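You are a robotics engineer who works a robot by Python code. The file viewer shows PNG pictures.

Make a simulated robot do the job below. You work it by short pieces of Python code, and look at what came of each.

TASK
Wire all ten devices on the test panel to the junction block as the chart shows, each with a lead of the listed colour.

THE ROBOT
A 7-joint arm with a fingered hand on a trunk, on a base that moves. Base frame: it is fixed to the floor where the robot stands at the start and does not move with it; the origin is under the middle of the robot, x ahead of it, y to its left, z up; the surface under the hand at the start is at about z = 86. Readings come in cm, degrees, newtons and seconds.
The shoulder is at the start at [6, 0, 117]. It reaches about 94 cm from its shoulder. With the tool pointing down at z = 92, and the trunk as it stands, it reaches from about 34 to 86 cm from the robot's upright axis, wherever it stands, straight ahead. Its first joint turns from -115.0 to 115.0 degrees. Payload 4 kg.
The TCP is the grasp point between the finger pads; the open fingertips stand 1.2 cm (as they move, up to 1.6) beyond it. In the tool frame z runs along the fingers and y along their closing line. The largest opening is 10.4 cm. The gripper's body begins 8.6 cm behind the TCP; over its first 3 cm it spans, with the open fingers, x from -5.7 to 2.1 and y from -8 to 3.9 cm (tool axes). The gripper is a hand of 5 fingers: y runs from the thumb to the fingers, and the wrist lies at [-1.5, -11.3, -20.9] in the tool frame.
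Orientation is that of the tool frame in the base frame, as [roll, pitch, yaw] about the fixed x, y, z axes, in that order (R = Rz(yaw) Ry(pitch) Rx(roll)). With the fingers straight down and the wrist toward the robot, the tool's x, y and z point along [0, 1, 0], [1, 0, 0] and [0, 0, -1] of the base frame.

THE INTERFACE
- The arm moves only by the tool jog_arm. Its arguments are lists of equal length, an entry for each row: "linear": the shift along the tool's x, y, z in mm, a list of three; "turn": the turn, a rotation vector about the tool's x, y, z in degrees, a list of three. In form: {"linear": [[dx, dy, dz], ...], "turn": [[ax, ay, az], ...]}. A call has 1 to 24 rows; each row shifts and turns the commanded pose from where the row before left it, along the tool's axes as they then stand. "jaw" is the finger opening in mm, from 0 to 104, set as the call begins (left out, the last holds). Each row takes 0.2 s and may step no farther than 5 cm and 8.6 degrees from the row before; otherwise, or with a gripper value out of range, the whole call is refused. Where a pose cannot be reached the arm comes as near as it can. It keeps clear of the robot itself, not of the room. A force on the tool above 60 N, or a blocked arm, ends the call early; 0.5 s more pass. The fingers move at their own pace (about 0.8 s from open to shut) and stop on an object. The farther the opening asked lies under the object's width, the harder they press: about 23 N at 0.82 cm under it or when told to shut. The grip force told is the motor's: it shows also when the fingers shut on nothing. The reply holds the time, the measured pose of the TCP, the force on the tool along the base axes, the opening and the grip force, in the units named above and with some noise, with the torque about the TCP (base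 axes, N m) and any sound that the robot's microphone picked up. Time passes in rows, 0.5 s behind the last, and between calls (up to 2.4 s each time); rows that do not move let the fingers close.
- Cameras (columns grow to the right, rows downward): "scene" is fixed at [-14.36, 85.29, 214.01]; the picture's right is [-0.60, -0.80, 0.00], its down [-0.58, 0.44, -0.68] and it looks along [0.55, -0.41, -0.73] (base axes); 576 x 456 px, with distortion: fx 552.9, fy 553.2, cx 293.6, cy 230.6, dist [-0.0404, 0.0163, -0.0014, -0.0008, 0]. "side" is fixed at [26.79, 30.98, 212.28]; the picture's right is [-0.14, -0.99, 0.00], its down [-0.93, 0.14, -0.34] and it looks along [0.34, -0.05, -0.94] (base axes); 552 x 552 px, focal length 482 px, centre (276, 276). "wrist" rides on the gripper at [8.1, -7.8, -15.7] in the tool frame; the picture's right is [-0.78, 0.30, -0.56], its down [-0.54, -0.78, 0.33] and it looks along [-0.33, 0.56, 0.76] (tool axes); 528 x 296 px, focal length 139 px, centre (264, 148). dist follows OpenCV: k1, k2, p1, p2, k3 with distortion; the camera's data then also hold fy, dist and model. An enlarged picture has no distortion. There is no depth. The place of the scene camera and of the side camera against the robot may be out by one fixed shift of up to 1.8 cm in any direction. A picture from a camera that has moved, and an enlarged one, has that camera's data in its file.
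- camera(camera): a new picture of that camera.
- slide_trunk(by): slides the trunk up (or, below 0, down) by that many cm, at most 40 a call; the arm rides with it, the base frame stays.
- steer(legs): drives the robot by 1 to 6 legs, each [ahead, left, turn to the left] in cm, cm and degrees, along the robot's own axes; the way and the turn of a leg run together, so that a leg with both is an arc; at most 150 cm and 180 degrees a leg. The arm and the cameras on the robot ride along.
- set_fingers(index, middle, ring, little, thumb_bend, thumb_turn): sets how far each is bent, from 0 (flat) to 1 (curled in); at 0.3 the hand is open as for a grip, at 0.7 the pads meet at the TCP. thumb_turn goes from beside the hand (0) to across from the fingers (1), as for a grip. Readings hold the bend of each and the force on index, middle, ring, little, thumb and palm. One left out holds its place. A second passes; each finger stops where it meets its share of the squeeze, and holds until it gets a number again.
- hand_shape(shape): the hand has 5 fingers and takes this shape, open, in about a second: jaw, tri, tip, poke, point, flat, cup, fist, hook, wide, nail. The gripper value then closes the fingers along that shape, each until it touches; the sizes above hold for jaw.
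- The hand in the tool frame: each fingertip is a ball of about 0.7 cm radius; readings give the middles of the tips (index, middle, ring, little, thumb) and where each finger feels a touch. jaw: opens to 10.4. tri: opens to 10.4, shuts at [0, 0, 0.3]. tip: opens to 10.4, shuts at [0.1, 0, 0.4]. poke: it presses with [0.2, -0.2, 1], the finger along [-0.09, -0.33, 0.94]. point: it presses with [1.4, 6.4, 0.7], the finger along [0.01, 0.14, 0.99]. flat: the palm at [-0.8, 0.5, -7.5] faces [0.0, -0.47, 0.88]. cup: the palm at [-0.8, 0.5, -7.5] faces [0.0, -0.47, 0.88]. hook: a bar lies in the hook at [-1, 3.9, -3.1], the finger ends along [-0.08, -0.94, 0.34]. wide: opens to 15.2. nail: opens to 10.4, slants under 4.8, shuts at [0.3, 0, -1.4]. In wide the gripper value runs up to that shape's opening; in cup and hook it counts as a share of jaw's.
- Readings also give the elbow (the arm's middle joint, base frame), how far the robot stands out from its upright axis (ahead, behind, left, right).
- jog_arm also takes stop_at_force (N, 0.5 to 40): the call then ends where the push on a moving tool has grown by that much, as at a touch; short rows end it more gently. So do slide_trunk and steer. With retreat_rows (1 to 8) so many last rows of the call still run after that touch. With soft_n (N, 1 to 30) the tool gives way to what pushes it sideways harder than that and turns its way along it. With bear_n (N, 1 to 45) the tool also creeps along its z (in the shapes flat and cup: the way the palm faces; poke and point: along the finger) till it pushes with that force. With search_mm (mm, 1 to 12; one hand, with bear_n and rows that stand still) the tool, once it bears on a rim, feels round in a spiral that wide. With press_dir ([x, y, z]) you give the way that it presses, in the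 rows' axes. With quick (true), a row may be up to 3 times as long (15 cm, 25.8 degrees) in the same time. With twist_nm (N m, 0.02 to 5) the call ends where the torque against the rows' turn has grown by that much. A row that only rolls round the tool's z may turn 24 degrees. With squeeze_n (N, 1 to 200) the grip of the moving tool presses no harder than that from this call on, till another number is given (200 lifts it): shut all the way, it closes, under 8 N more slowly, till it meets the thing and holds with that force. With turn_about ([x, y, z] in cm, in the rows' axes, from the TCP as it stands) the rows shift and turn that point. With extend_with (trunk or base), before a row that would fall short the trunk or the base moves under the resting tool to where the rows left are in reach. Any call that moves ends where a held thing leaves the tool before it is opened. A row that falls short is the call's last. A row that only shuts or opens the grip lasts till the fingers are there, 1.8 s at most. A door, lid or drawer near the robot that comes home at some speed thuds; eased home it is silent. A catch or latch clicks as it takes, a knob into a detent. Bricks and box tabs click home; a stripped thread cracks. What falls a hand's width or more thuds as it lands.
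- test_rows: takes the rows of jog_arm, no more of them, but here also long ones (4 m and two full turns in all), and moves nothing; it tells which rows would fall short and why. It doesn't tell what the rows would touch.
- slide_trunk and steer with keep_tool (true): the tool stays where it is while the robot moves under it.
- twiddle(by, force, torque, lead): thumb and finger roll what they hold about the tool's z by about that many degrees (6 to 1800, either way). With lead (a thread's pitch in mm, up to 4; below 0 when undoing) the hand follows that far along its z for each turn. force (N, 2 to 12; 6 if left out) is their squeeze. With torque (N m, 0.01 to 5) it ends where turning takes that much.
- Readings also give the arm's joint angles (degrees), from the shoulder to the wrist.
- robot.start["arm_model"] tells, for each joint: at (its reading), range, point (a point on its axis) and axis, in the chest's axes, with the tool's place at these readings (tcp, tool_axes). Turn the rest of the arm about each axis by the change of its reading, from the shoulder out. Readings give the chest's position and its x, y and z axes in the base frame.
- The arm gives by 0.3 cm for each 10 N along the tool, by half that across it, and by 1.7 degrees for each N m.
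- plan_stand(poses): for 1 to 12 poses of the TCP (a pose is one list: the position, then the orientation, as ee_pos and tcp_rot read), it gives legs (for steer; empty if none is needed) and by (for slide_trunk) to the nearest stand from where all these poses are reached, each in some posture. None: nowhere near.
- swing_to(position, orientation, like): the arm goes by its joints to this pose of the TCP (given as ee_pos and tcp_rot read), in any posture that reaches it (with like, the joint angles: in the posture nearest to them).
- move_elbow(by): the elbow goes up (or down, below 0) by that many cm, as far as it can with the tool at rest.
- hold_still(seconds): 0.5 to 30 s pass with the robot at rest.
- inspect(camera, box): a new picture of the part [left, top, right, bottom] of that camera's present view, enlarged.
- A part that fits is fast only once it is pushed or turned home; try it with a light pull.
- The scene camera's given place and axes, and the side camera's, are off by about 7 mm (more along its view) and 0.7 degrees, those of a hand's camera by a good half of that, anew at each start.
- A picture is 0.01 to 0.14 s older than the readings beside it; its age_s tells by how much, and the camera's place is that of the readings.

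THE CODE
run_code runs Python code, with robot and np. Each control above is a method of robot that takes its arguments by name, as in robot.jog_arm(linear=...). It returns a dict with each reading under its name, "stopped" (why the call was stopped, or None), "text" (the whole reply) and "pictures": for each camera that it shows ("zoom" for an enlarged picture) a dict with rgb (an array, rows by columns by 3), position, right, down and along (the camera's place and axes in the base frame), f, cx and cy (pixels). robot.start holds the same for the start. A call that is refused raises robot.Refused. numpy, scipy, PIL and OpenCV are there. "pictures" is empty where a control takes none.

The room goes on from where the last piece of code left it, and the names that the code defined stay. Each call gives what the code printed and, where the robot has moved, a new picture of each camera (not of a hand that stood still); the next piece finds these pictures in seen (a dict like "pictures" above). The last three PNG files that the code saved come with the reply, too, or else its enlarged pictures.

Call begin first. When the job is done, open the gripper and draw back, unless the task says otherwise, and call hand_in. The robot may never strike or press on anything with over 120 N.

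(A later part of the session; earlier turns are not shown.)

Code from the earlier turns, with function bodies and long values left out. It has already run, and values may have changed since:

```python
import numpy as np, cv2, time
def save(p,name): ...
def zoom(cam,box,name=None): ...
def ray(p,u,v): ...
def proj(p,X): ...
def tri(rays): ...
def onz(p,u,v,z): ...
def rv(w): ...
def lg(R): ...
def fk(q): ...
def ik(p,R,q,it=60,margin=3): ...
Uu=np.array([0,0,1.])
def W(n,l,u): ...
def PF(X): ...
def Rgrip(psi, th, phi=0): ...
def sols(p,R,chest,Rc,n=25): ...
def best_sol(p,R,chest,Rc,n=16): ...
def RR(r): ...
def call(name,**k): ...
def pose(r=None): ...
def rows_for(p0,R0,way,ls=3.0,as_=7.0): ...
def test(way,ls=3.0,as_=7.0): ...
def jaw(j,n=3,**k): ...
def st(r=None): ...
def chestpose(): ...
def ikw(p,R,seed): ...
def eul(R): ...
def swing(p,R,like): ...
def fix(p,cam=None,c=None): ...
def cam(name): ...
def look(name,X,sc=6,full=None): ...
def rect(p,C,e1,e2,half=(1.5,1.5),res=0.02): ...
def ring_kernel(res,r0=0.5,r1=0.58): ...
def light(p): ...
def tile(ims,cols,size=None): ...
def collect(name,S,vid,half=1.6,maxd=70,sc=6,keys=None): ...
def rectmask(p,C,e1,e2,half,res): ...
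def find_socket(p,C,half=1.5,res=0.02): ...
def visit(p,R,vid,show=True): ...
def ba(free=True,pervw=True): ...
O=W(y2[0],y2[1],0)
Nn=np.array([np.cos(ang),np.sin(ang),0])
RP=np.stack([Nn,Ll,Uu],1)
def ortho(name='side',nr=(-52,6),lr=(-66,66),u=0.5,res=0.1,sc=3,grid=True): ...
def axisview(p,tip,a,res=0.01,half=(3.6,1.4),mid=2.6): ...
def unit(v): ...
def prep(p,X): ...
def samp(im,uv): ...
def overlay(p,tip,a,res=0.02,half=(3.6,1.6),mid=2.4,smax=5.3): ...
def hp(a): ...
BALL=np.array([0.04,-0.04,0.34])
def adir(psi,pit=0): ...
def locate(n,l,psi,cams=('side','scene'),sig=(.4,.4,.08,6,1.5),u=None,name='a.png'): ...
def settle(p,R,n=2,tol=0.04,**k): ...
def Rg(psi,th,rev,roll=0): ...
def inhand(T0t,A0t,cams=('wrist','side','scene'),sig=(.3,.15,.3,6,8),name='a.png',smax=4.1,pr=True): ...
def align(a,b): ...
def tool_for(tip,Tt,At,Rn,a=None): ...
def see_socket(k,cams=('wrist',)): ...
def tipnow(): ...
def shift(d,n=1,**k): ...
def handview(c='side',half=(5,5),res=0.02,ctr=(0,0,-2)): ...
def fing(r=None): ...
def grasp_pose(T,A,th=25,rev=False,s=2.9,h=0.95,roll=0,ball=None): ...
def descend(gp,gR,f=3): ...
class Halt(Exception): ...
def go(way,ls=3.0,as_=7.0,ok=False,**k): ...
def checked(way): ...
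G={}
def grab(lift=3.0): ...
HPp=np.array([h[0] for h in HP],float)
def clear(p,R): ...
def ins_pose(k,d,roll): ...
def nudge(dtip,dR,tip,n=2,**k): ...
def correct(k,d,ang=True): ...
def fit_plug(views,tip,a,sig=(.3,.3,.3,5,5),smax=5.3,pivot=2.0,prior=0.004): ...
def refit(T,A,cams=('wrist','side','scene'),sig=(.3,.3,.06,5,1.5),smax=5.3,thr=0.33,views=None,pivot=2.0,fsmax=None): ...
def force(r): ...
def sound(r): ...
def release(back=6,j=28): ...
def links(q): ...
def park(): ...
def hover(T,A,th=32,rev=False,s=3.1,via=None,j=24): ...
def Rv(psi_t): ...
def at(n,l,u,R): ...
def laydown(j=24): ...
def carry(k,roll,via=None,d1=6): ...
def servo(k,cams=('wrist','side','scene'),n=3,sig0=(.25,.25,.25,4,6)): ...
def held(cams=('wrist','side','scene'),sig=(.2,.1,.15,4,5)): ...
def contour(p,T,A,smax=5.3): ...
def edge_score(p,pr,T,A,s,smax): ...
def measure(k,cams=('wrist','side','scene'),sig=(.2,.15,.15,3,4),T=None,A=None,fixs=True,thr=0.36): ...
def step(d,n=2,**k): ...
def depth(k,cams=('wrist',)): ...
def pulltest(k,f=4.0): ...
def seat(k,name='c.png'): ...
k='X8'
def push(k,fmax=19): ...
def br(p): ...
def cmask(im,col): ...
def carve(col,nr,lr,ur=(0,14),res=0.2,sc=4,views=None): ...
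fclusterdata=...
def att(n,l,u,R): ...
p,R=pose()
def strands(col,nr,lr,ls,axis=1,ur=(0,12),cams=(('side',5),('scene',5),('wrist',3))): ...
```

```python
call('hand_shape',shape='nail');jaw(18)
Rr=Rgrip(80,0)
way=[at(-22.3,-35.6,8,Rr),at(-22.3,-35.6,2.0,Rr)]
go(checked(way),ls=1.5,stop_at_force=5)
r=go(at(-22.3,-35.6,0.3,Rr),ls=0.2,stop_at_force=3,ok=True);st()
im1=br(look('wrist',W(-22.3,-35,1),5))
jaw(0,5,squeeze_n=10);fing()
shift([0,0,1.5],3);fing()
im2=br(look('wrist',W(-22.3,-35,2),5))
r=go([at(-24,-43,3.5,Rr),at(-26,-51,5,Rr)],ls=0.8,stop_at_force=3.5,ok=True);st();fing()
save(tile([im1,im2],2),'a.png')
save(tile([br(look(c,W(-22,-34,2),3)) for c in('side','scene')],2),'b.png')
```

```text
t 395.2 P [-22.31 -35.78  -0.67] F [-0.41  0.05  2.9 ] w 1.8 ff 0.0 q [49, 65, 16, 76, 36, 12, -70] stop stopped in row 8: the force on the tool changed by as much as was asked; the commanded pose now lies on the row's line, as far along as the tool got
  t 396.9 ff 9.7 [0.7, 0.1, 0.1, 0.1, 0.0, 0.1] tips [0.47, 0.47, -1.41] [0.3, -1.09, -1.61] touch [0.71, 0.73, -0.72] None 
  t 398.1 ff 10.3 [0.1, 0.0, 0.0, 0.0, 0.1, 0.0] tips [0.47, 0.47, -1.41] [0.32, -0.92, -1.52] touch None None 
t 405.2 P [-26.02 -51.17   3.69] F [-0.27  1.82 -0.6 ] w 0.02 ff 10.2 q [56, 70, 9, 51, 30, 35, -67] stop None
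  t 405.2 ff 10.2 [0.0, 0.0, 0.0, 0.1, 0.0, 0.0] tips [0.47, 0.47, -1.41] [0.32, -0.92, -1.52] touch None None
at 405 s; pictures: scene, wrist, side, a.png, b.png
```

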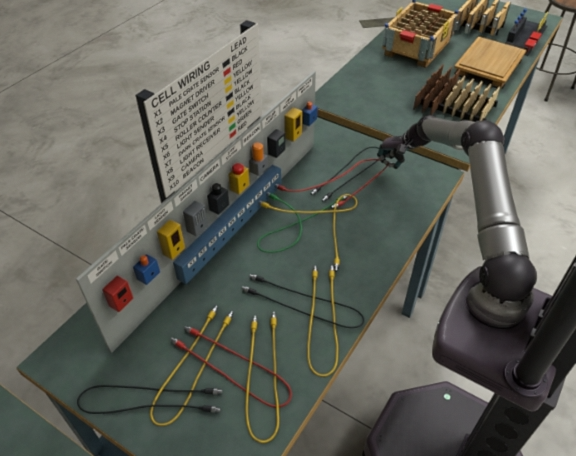

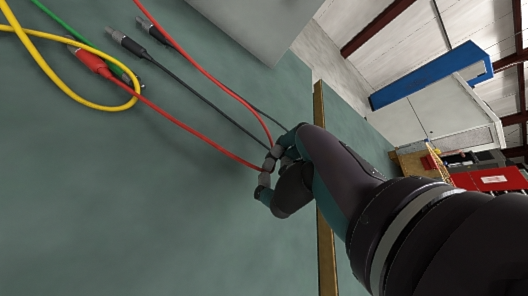

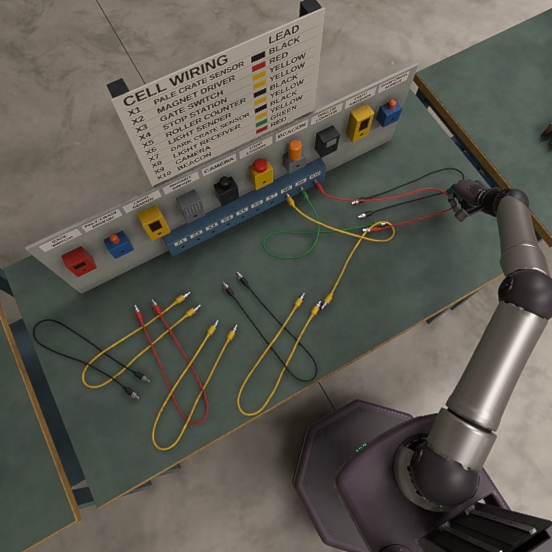

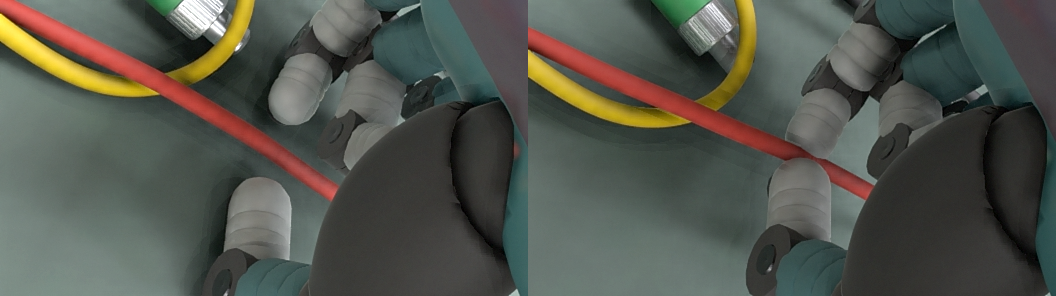

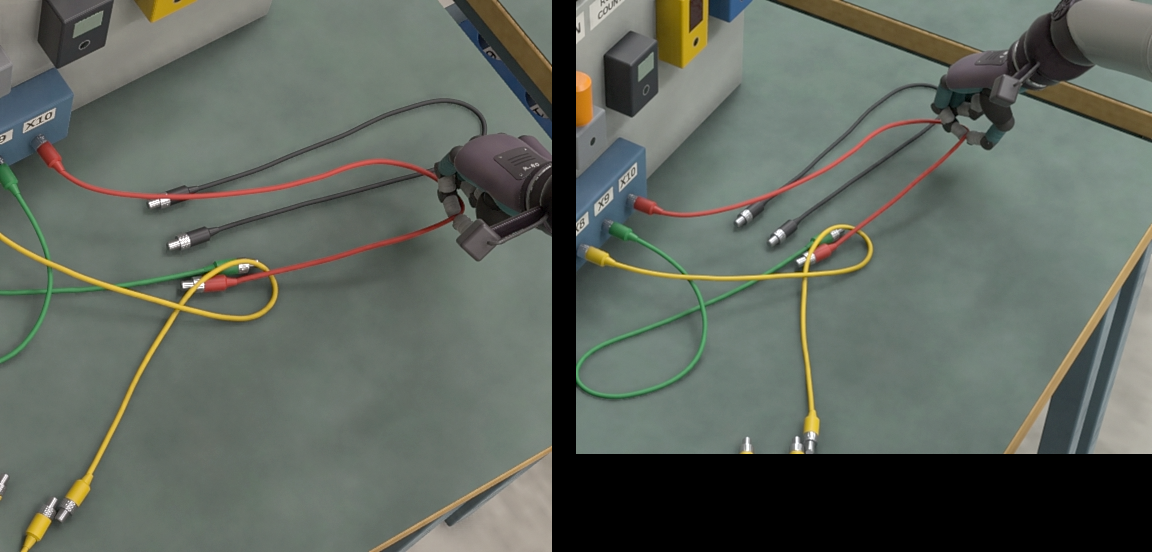

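```python
r=go([at(-23.5,-53.5,10,Rr),at(-21,-50,23,Rr)],ls=0.8,stop_at_force=3.5,ok=True);st();fing()
a=br(look('scene',W(-21,-34,6),3))
if not r['stopped']:
    r=go([at(-20,-41,32,Rr)],ls=0.8,stop_at_force=3.5,ok=True);st()
save(tile([a,br(look('scene',W(-21,-34,10),3))],2),'b.png')
```

```text
t 414.2 P [-20.95 -50.3   21.48] F [ 0.51  0.77 -0.6 ] w 0.02 ff 9.7 q [49, 61, 2, 38, 25, 53, -49] stop None
  t 414.2 ff 9.7 [0.0, 0.0, 0.0, 0.0, 0.1, 0.0] tips [0.47, 0.47, -1.41] [0.32, -0.92, -1.52] touch None None 
t 419.9 P [-20.14 -41.25  30.72] F [-0.21  0.29  0.  ] w 0.02 ff 10.4 q [41, 45, -1, 52, 24, 53, -42] stop None
at 420 s; pictures: scene, wrist, side, b.png
```

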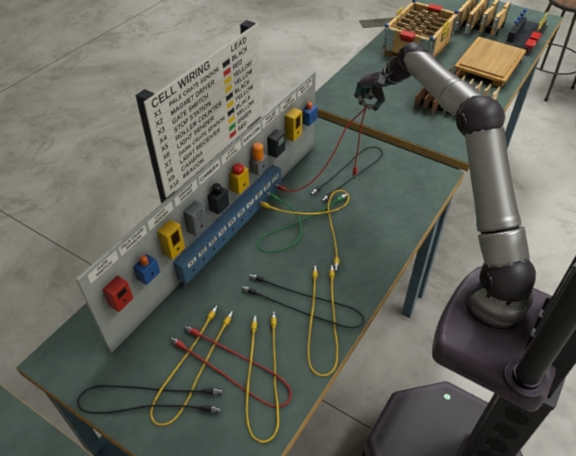

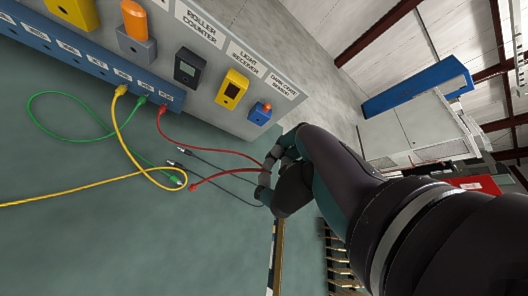

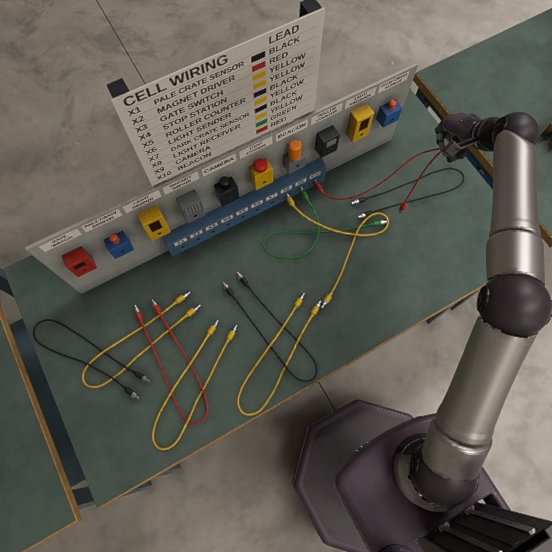

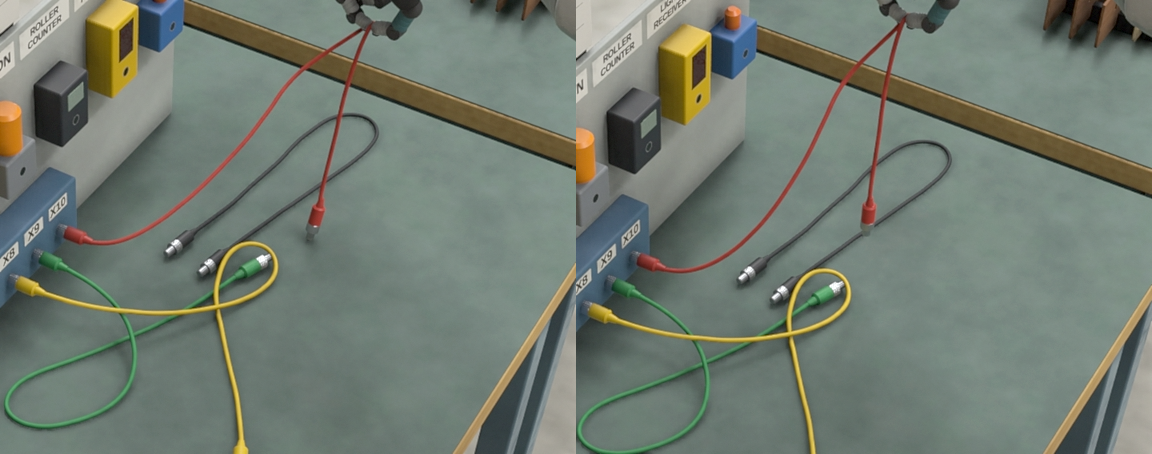

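```python
r=go([at(-25,-39,26,Rr),at(-34,-35,15,Rgrip(60,0)),at(-43,-31,2.5,Rgrip(40,0))],ls=1.0,stop_at_force=3.5,ok=True);st();fing()
jaw(30,4,squeeze_n=200);p,R=pose()
r=go((p+12*Uu,R),ls=1.5,stop_at_force=3.5,ok=True);st()
go(checked([(W(-58,-42,26),Rgrip(0,15))]))
save(ortho(nr=(-50,4),lr=(-66,20),res=0.08),'m1.png')
```

```text
t 437.2 P [-42.78 -31.39   1.96] F [2.97 1.32 0.5 ] w 0.01 ff 10.0 q [66, 47, 26, 121, 34, -28, -42] stop stopped in row 16: the force on the tool changed by as much as was asked; the commanded pose now lies on the row's line, as far along as the tool got
  t 437.2 ff 10.0 [0.0, 0.0, 0.0, 0.1, 0.0, 0.0] tips [0.47, 0.47, -1.41] [0.32, -0.92, -1.52] touch None None stopped in row 16: the force on the tool changed by as much as was asked; the commanded pose now lies on the row's line, as far along as the tool got
t 444.9 P [-43.11 -31.56  13.76] F [ 0.32 -0.01  0.2 ] w 3.14 ff 0.2 q [44, 22, 1, 123, 61, -4, -57] stop None
at 447 s; pictures: scene, wrist, side, m1.png
```

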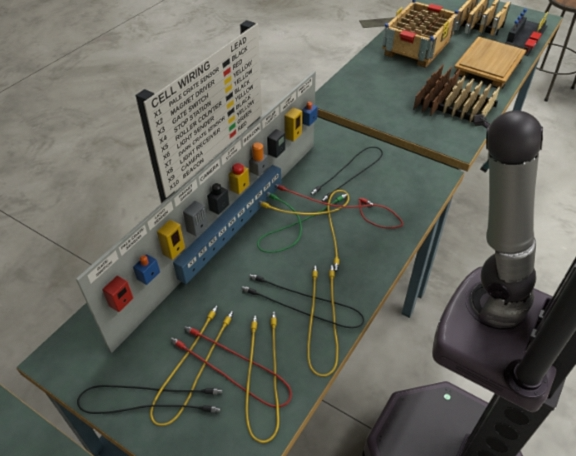

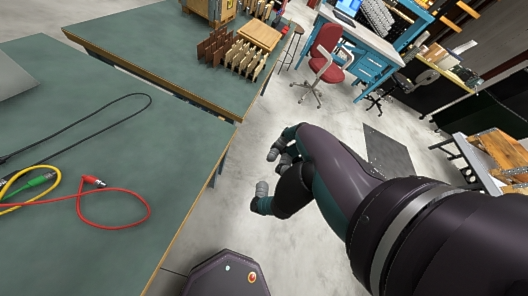

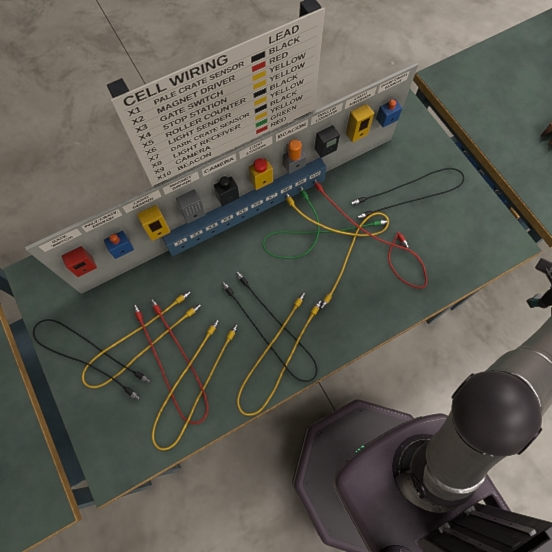

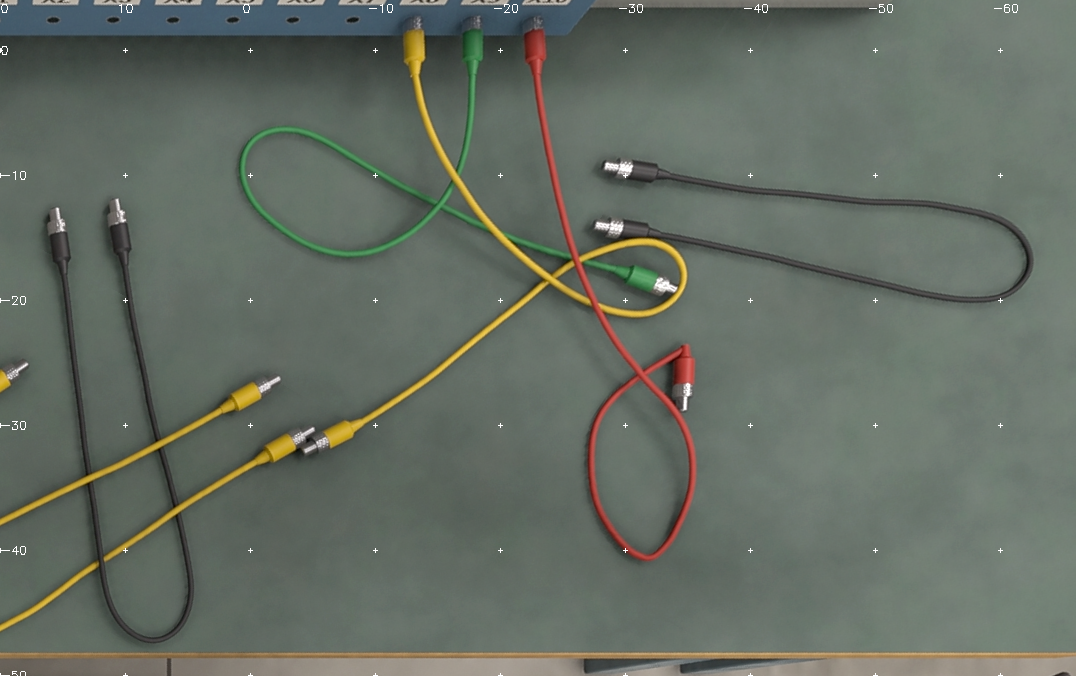

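```python
T,A,im0=locate(-9.35,-28.2,85,name=None)
T2,A2,_=locate(-14.0,-27.5,85,name=None)
im1=hover(T,A,via=[(W(-30,-36,18),Rg(70,25,False))],j=21)
im2=grab(lift=3);st()
save(tile([im0,im1,im2],1),'a.png')
```

```text
plug [ -9.26 -28.2    0.63] (81.2, -0.2) [0.43, 0.4]
plug [-13.98 -27.52   0.57] (80.7, -0.9) [0.44, 0.41]
t 452.4 P [ -9.72 -30.93   1.44] F [-0.35  0.36 -0.09] w 2.06 ff 0.0 q [33, 87, -18, 29, 72, 58, -49] stop None
plug [ -9.35 -28.29   0.62] (83.3, -0.6) {'wrist': 0.41, 'side': 0.33, 'scene': 0.28} moved [-0.09 -0.09 -0.02]
down 0.68 [0.0, 0.0, 0.0, 0.0, 1.0, 0.0] [None, None, None, None, [-0.42, -4.47, -1.32]]
Traceback (most recent call last):
  File "code62", line 5, in <module>
    im2=grab(lift=3);st()
  File "code33", line 46, in grab
    if dz>0.35: raise Halt('stopped high')
                ^^^^^^^^^^^^^^^^^^^^^^^^^^
Halt: stopped high
at 455 s; pictures: scene, wrist, side, 986_zoom.png, 988_zoom.png, 990_zoom.png
```

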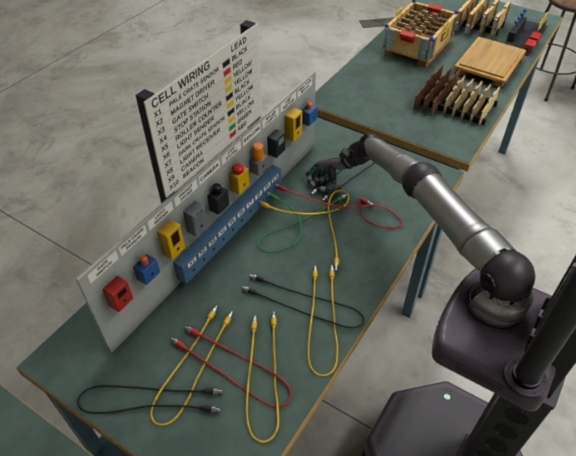

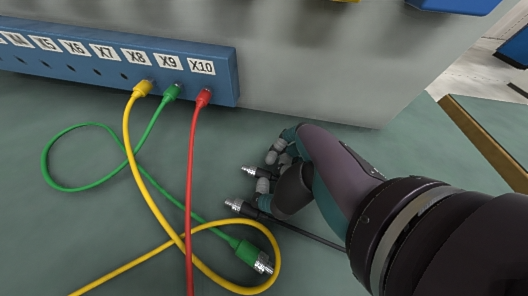

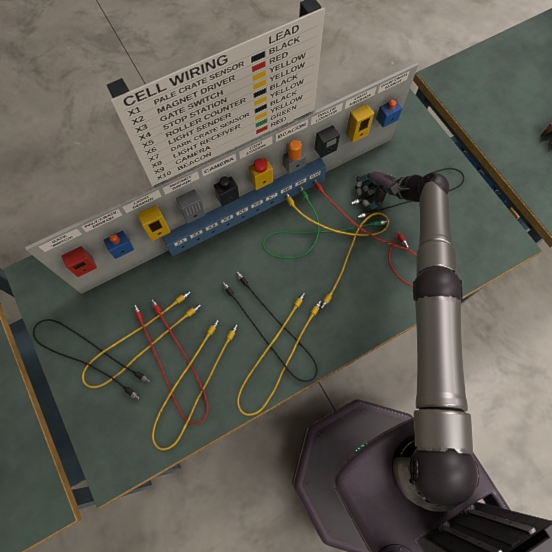

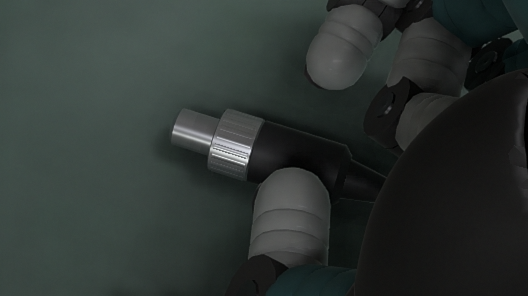

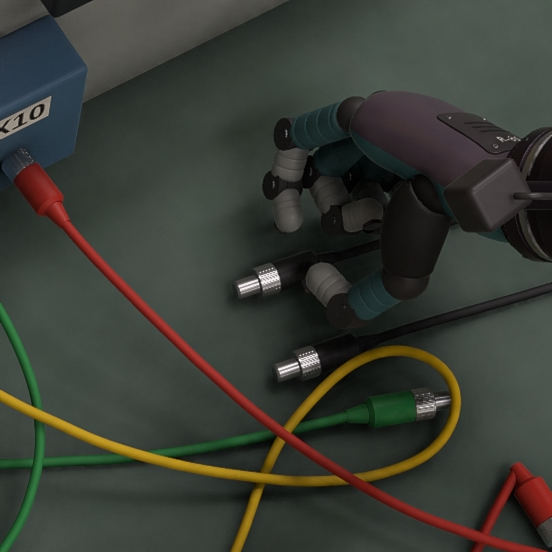

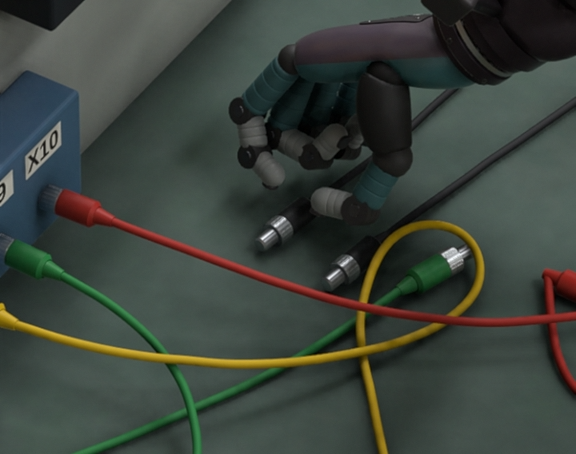

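```python
def tipmove(T,A,dest,th=20,rev=False,j=22,s=2.9,lift=1.0):
    # dest: list of (n,l,u,psi) for the pinch point; ends by laying down
    gp,gR=grasp_pose(T,A,th=th,rev=rev,s=s,h=0.95,ball=BALL)
    go(checked([(gp+4*Uu,gR)]),jaw=j);go((gp+1.0*Uu,gR),ls=0.8,stop_at_force=5)
    r=go((gp-0.6*Uu,gR),ls=0.2,stop_at_force=3,ok=True);dz=(pose()[0]-gp)[2];print('down',round(dz,2),r.get('touch'))
    if dz>0.4: raise Halt('stopped high')
    jaw(0,4,squeeze_n=10);fing()
    way=[(pose()[0]+lift*Uu,gR)]+[att(n,l,u,Rg(ps,th,rev)) for n,l,u,ps in dest]
    go(way,ls=1.5,as_=7,ok=True,stop_at_force=None) if False else go(way,ls=1.5,as_=7)
    fing();h=PF(pose()[0]+pose()[1]@BALL)[2]
    shift([0,0,-(h-1.05)],2);jaw(j+4,3,squeeze_n=200);shift([0,0,5],4)
shift([0,0,5],4);call('hand_shape',shape='tip');jaw(22)
T,A=G['T'],G['A'];T,A,sc,im=refit(T,A,sig=(.2,.2,.05,4,1));print(PF(T),hp(A),sc)
C=PF(T-2.9*A)
tipmove(T,A,[(C[0]+2.6,C[1]-0.5,1.6,80)])
call('hand_shape',shape='nail');jaw(24)
T,A,im0=locate(PF(T)[0]+2.7,PF(T)[1]-0.5,80,cams=('wrist','side','scene'))
```

```text
[ -9.24 -28.26   0.6 ] (80.6, -1.1) {'wrist': 0.32, 'side': 0.37, 'scene': 0.37}
down -0.01 [None, None, None, None, [-0.57, -2.08, 1.13]]
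  t 467.4 ff 6.5 [5.5, 0.0, 0.0, 0.1, 6.8, 0.1] tips [0.15, 1.27, 0.39] [0.02, -1.39, 0.29] touch [0.0, 0.75, 0.54] [-0.14, -0.81, 0.58] 
  t 468.7 ff 4.3 [4.3, 0.1, 0.0, 0.0, 4.2, 0.1] tips [0.15, 1.27, 0.39] [0.08, -1.32, 0.26] touch [0.08, 0.72, 0.47] [-0.04, -0.74, 0.48] 
plug [ -6.43 -28.65   0.66] (78.9, -0.7) [0.4, 0.41, 0.35]
at 476 s; pictures: scene, wrist, side, a.png
```

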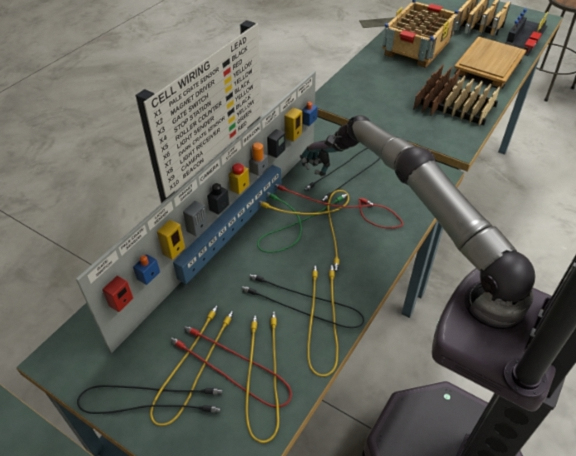

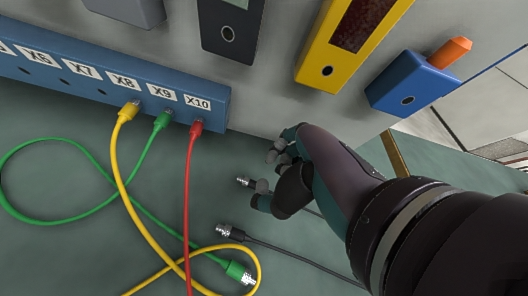

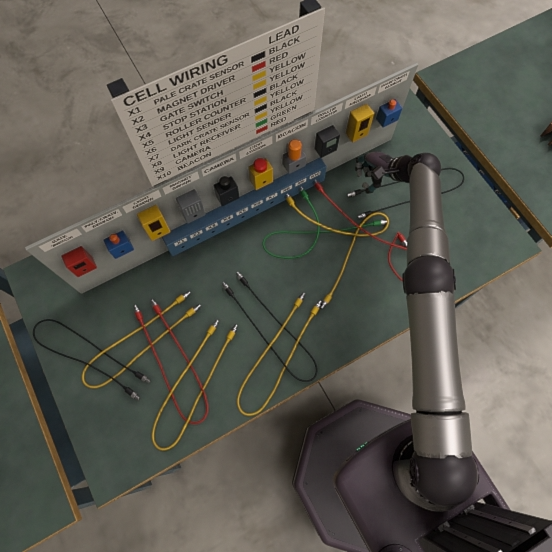

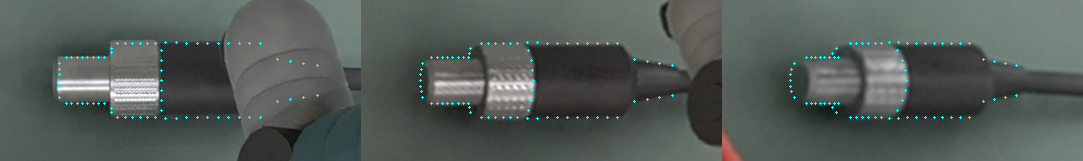

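```python
def hover(T,A,th=32,rev=False,s=3.1,via=None,j=24,high=7):
    gp,gR=grasp_pose(T,A,th=th,rev=rev,s=s,h=0.9)
    go(checked((via or [])+[(gp+high*Uu,gR),(gp+2.2*Uu,gR)]),jaw=j);call('hold_still',seconds=0.5);st()
    T0=T.copy();T0[2]=O[2]+0.64
    T1,A1,sc,im=refit(T0,adir(hp(A)[0]),sig=(.2,.2,.05,4,1.0),thr=0.38);print('plug',PF(T1),hp(A1),sc,'moved',(T1-T)@RP)
    if max(sc.values())<0.38: T1,A1=T,A
    elif np.linalg.norm(T1-T)<0.3: T1,A1=(T1+T)/2,unit(A1+A)
    G.update(T=T1,A=A1,th=th,rev=rev,s=s);return im
im1=hover(T,A,high=4)
im2=grab(lift=3);st()
k='X7';carry(k,-40,via=[at(-12,-30,11,Rg(70,32,False)),at(-14,-16,12,Rg(30,32,False)),at(-12,-8,11,Rg(5,32,False,-15))])
save(np.vstack([im1,im2,servo(k,n=2)]),'b.png')
```

```text
t 477.6 P [ -6.82 -31.04   1.87] F [-0.12  0.3   0.15] w 2.4 ff 0.0 q [34, 94, -16, 13, 67, 58, -38] stop None
plug [ -6.5  -28.76   0.63] (81.1, -0.3) {'wrist': 0.39, 'side': 0.36, 'scene': 0.3} moved [-0.07 -0.12 -0.03]
down 0.4 [0.0, 0.1, 0.1, 0.1, 0.0, 0.0] None
Traceback (most recent call last):
  File "code64", line 11, in <module>
    im2=grab(lift=3);st()
  File "code33", line 46, in grab
    if dz>0.35: raise Halt('stopped high')
                ^^^^^^^^^^^^^^^^^^^^^^^^^^
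Halt: stopped high
at 480 s; pictures: scene, wrist, side, 1026_zoom.png, 1028_zoom.png, 1030_zoom.png
```

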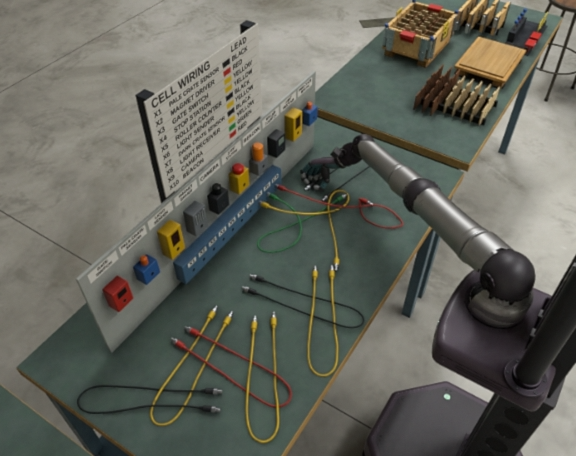

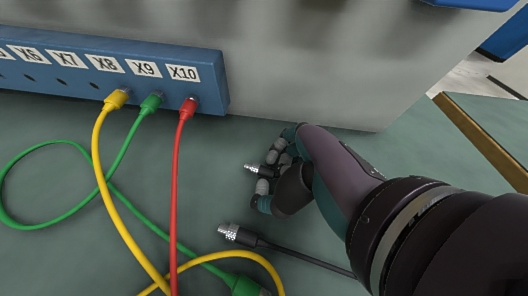

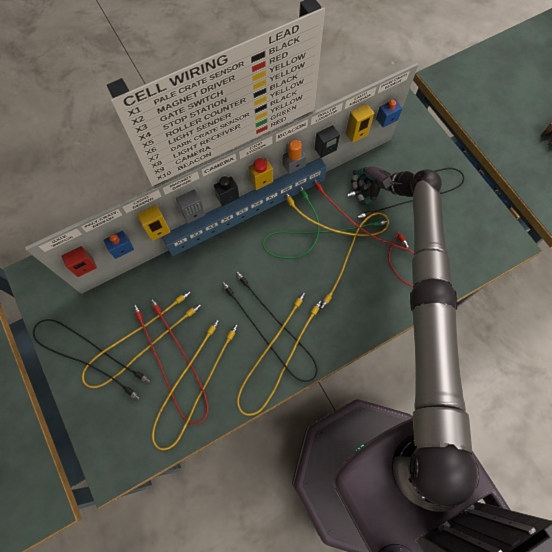

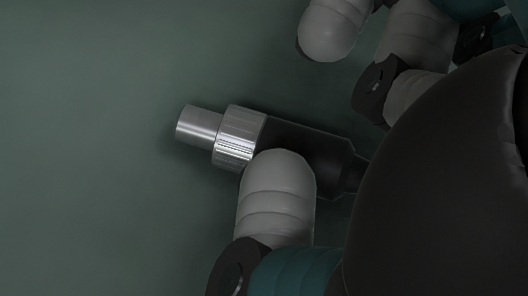

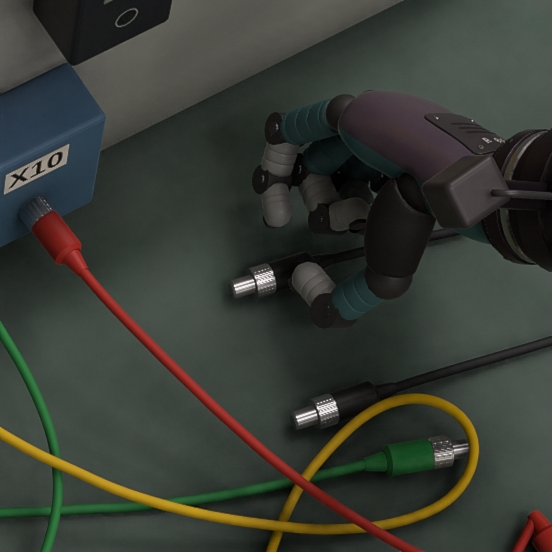

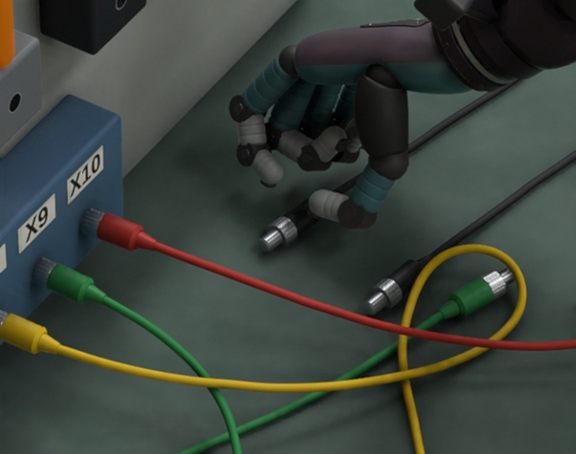

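```python
st();shift([0,0,2.5],3)
r=call('steer',legs=[[4,0,0]],keep_tool=True);st();print(PF(r['chest position']))
def zz(): save(np.zeros((4,4,3),np.uint8),'z.png')
zz()
T,A=G['T'],G['A']
im1=hover(T,A,high=3)
im2=grab(lift=3);st()
k='X7';carry(k,-40,via=[at(-12,-30,11,Rg(70,32,False)),at(-14,-16,12,Rg(30,32,False)),at(-12,-8,11,Rg(5,32,False,-15))])
save(np.vstack([im1,im2,servo(k,n=2)]),'z.png')
```

```text
t 480.4 P [ -6.89 -31.24  -0.15] F [ 0.4  -0.37  0.5 ] w 2.4 ff 0.0 q [35, 100, -17, 3, 65, 60, -34] stop None
t 483.1 P [ -7.14 -31.33   2.32] F [0.24 1.19 1.  ] w 2.4 ff 0.2 q [33, 82, -14, 38, 72, 56, -53] stop None
[-77.85  -0.78  30.63]
t 484.6 P [ -6.88 -31.17   1.79] F [-0.41 -0.24  0.11] w 2.4 ff 0.0 q [33, 83, -14, 36, 71, 56, -52] stop None
plug [ -6.39 -28.65   0.67] (78.5, 0.0) {'wrist': 0.37, 'side': 0.34, 'scene': 0.29} moved [0.07 0.05 0.03]
down -0.04 [0.9, 0.2, 0.1, 0.0, 0.3, 0.0] [[-0.31, 2.24, -0.74], None, None, None, [-0.25, -2.21, -0.71]]
  t 490.1 ff 10.5 [13.1, 0.0, 0.0, 0.0, 13.3, 0.0] tips [0.42, 1.06, -1.38] [0.26, -1.46, -1.51] touch [0.42, 0.61, -1.36] [0.29, -0.87, -1.54] 
  t 491.7 ff 10.3 [11.3, 0.0, 0.0, 0.0, 11.2, 0.0] tips [0.51, 0.97, -1.28] [0.26, -1.46, -1.51] touch [0.37, 0.61, -1.34] [0.33, -0.78, -1.52] 
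held [ -6.57 -28.71   3.95] (80.4, 3.2) {'wrist': 0.47, 'side': 0.41, 'scene': 0.34} tool [2.86 0.04 0.05] [ 0.87 -0.01  0.49] pinch [ 0.15  0.06 -1.46]
t 491.7 P [ -7.03 -31.1    2.46] F [ 0.17 -0.39 -0.7 ] w 0.81 ff 10.3 q [34, 82, -13, 36, 70, 56, -51] stop None
clear at seat (2.4, 0.8)
t 499.0 P [-3.62 -7.82  4.46] F [-0.23  0.23 -0.07] w 0.74 ff 10.8 q [-35, 89, -46, 58, 136, -56, -30] stop None
  t 499.0 ff 10.8 [11.3, 0.1, 0.0, 0.0, 11.4, 0.0] tips [0.24, 1.03, -1.31] [0.26, -1.46, -1.51] touch [0.3, 0.51, -1.43] [0.34, -0.92, -1.48] 
elbow [-43.33  18.86  30.94]
meas X7 [-1.02  0.26  0.04] (2.2, 4.0) {'wrist': 0.51, 'side': 0.68, 'scene': 0.55} {'wrist': 0.13, 'side': 0.0, 'scene': 0.01} tool [ 3.07 -0.2  -0.17] [0.91 0.   0.42]
meas X7 [-0.73  0.01 -0.16] (0.3, -1.3) {'wrist': 0.51, 'side': 0.54, 'scene': 0.33} {'side': 0.0, 'scene': 0.01} tool [ 3.07 -0.27  0.04] [ 0.9  -0.01  0.43]
meas X7 [-0.69 -0.    0.05] (0.9, -1.3) {'wrist': 0.51, 'side': 0.51, 'scene': 0.37} {'side': 0.0, 'scene': 0.01} tool [ 3.15 -0.29  0.04] [ 0.91 -0.02  0.42]
at 502 s; pictures: scene, wrist, side, z.png
```

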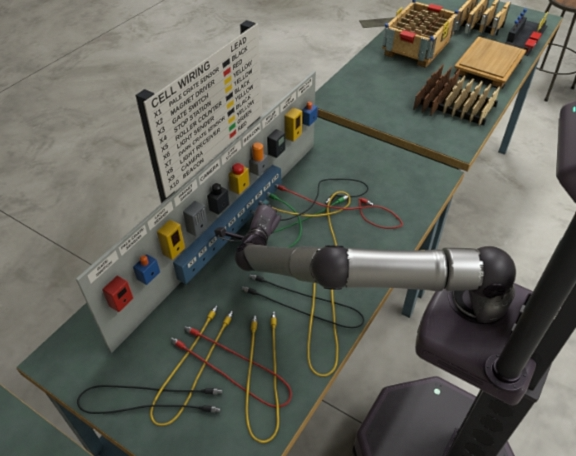

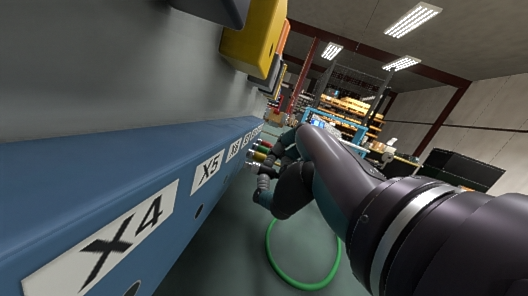

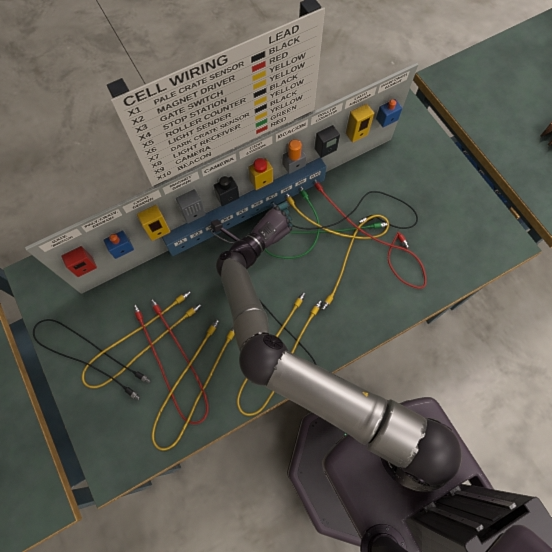

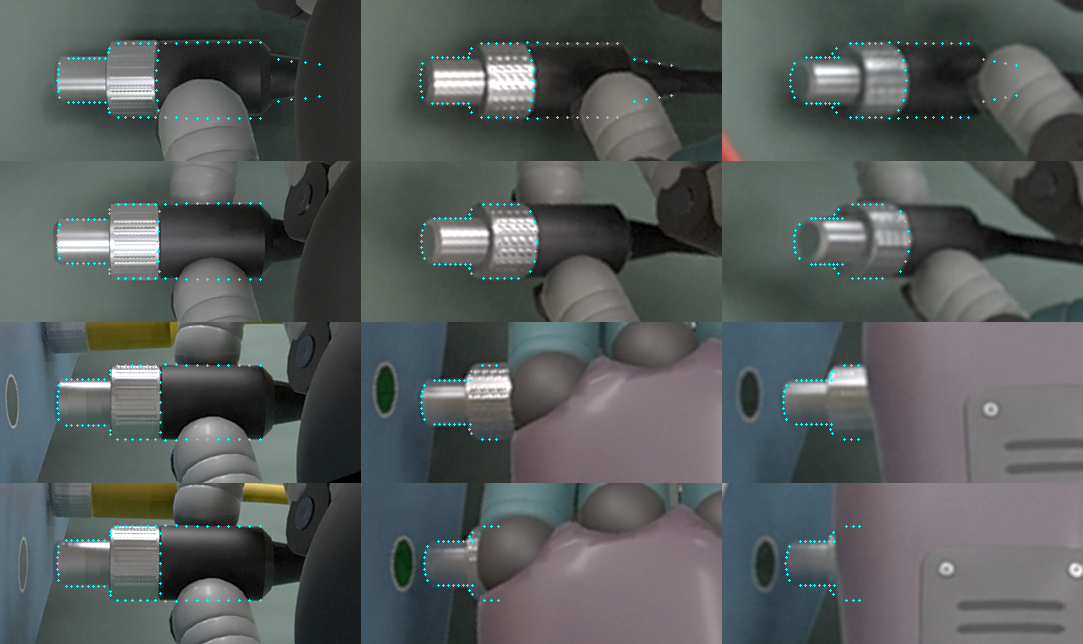

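```python
def seat(k,name='c.png',force_go=False):
    p,R=pose();c=clear(p+2.2*Nn,R);print('clear',c,'cam',PF(p+2.2*Nn+R@HPp[0]))
    if c[1]<0.1 and not force_go: raise Halt('camera clearance')
    ims,ok=push(k)
    if ok:
        im,ok=pulltest(k);ims.append(im)
        if ok: release();st();print('SEATED',k)
    save(tile(ims,3),name);return ok
if seat(k):
    go(checked([(W(-16,-8,16),Rg(0,32,False))]));call('move_elbow',by=15);st()
    park();save(ortho(nr=(-50,4),lr=(-60,20),res=0.08),'m1.png')
```

```text
clear (2.7, 1.1) cam [-0.66 10.53 13.67]
push -0.15:-0.4 0.10:0.4 0.35:1.2 0.60:3.1 0.85:5.3 1.10:7.7 1.35:10.6 1.53:13.7 1.71:9.9 1.89:14.1 2.07:17.3 2.25:18.6 lat [ 2.04 -0.62]
  t 512.4 ff 22.9 [23.4, 0.0, 0.0, 0.0, 25.4, 0.0] tips [0.33, 1.05, -1.39] [0.0, -1.37, -1.56] touch [0.36, 0.59, -1.42] [-0.02, -0.86, -1.66] 
pull -0.50:-10.3 -0.50:0.7 -0.18:6.3
t 521.3 P [-7.32 -5.46  9.78] F [-0.37 -0.4  -0.7 ] w 2.87 ff 0.1 q [-40, 78, -44, 68, 135, -58, -35] stop None
SEATED X7
t 525.0 P [-16.28  -8.07  15.99] F [ 0.19 -0.07  0.3 ] w 2.87 ff 0.0 q [-18, 37, -16, 103, 114, -34, -17] stop None
t 529.9 P [-57.75 -41.86  26.34] F [-0.15  0.16 -0.4 ] w 2.87 ff 0.1 q [-31, -12, -100, 122, 148, -18, -132] stop None
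at 530 s; pictures: scene, wrist, side, c.png, m1.png
```

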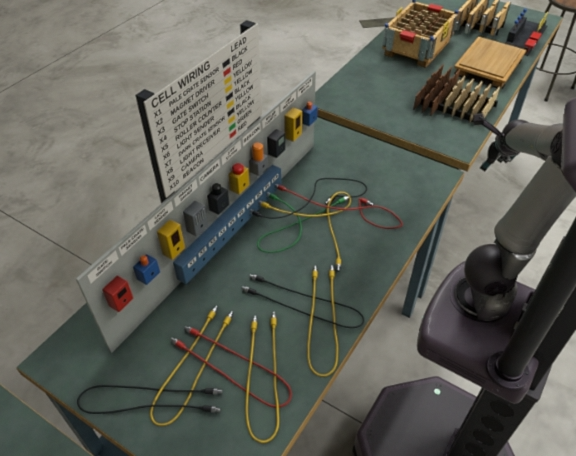

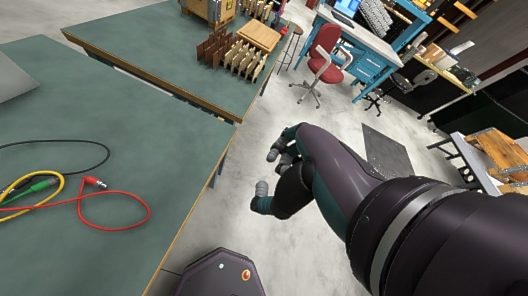

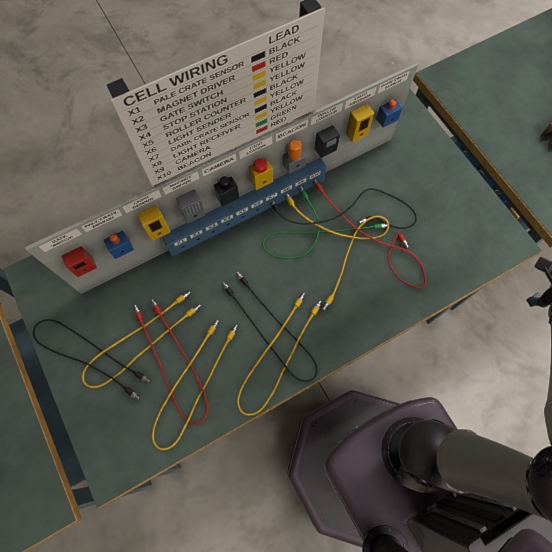

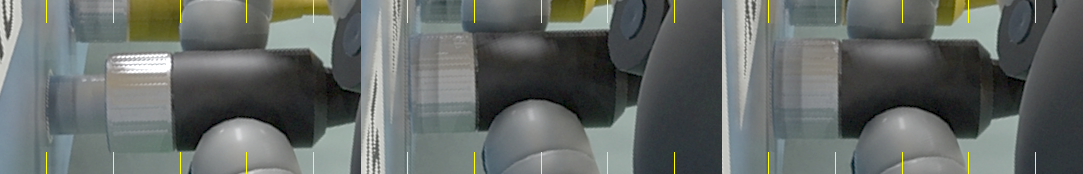

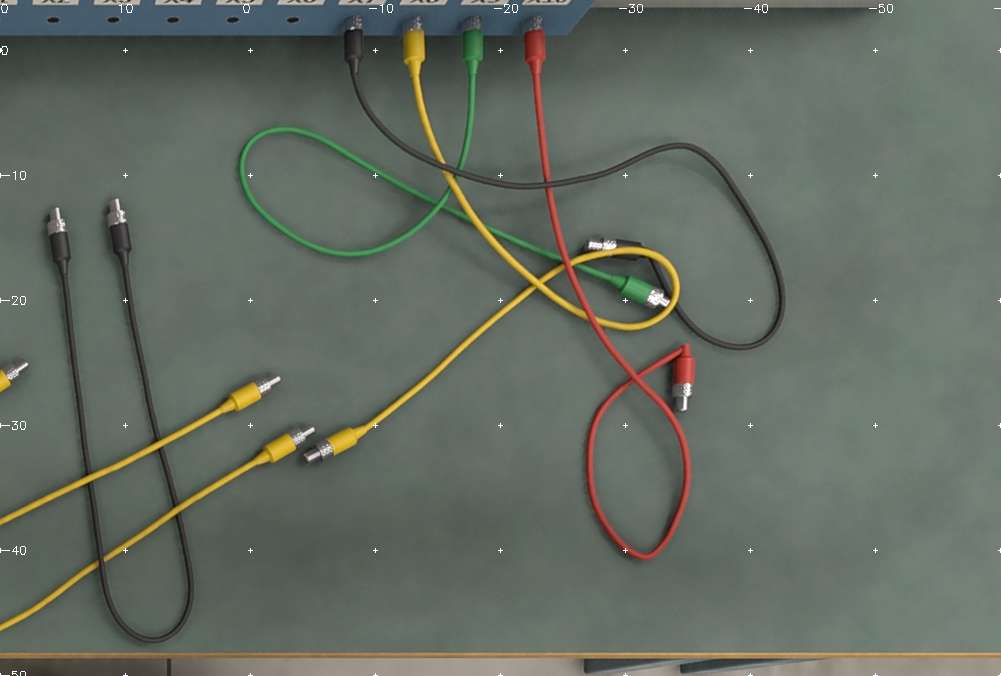

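```python
T,A,im0=locate(-32.6,-4.4,122,name=None)
call('move_elbow',by=20);st()
im1=hover(T,A,s=3.3,via=[(W(-40,-25,20),Rg(60,20,False)),(W(-34,-12,14),Rg(110,30,False))],j=22)
im2=grab(lift=3);st()
r=go(checked([at(-34,5,6,Rg(110,32,False)),at(-38,20,7,Rg(110,32,False))]),ls=1.0,stop_at_force=3.5,ok=True);st();fing()
save(np.vstack([im0,im1,im2]),'z.png')
```

```text
plug [-32.68  -4.5    0.63] (116.9, -0.3) [0.49, 0.45]
t 530.4 P [-57.74 -41.88  26.35] F [0.21 0.56 0.3 ] w 2.87 ff 0.0 q [-31, -12, -100, 122, 148, -18, -132] stop None
Traceback (most recent call last):
  File "code67", line 4, in <module>
    im1=hover(T,A,s=3.3,via=[(W(-40,-25,20),Rg(60,20,False)),(W(-34,-12,14),Rg(110,30,False))],j=22)
  File "code64", line 4, in hover
    go(checked((via or [])+[(gp+high*Uu,gR),(gp+2.2*Uu,gR)]),jaw=j);call('hold_still',seconds=0.5);st()
       ~~~~~~~^^^^^^^^^^^^^^^^^^^^^^^^^^^^^^^^^^^^^^^^^^^^^^
  File "code33", line 21, in checked
    if not t.startswith('every row'): raise Halt(t)
                                      ^^^^^^^^^^^^^
Halt: would fall short: row 1, 2, 3, 4 (row 1: joint 2, 5 at its end (1 is at the shoulder); short by 14.6 cm and 36.0 degrees; another posture of the arm reaches the last pose; with extend_with the robot looks for a place from which the rows are in reach)
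fingertips at the last pose, as now bent (base frame): [[62.9, 13.7, 88.8], [63.2, 9.9, 91.0], [64.3, 8.5, 90.8], [65.3, 7.5, 90.8], [60.0, 10.4, 88.9]]
at 530 s; pictures: scene, wrist, side, 1121_zoom.png, 1123_zoom.png
```

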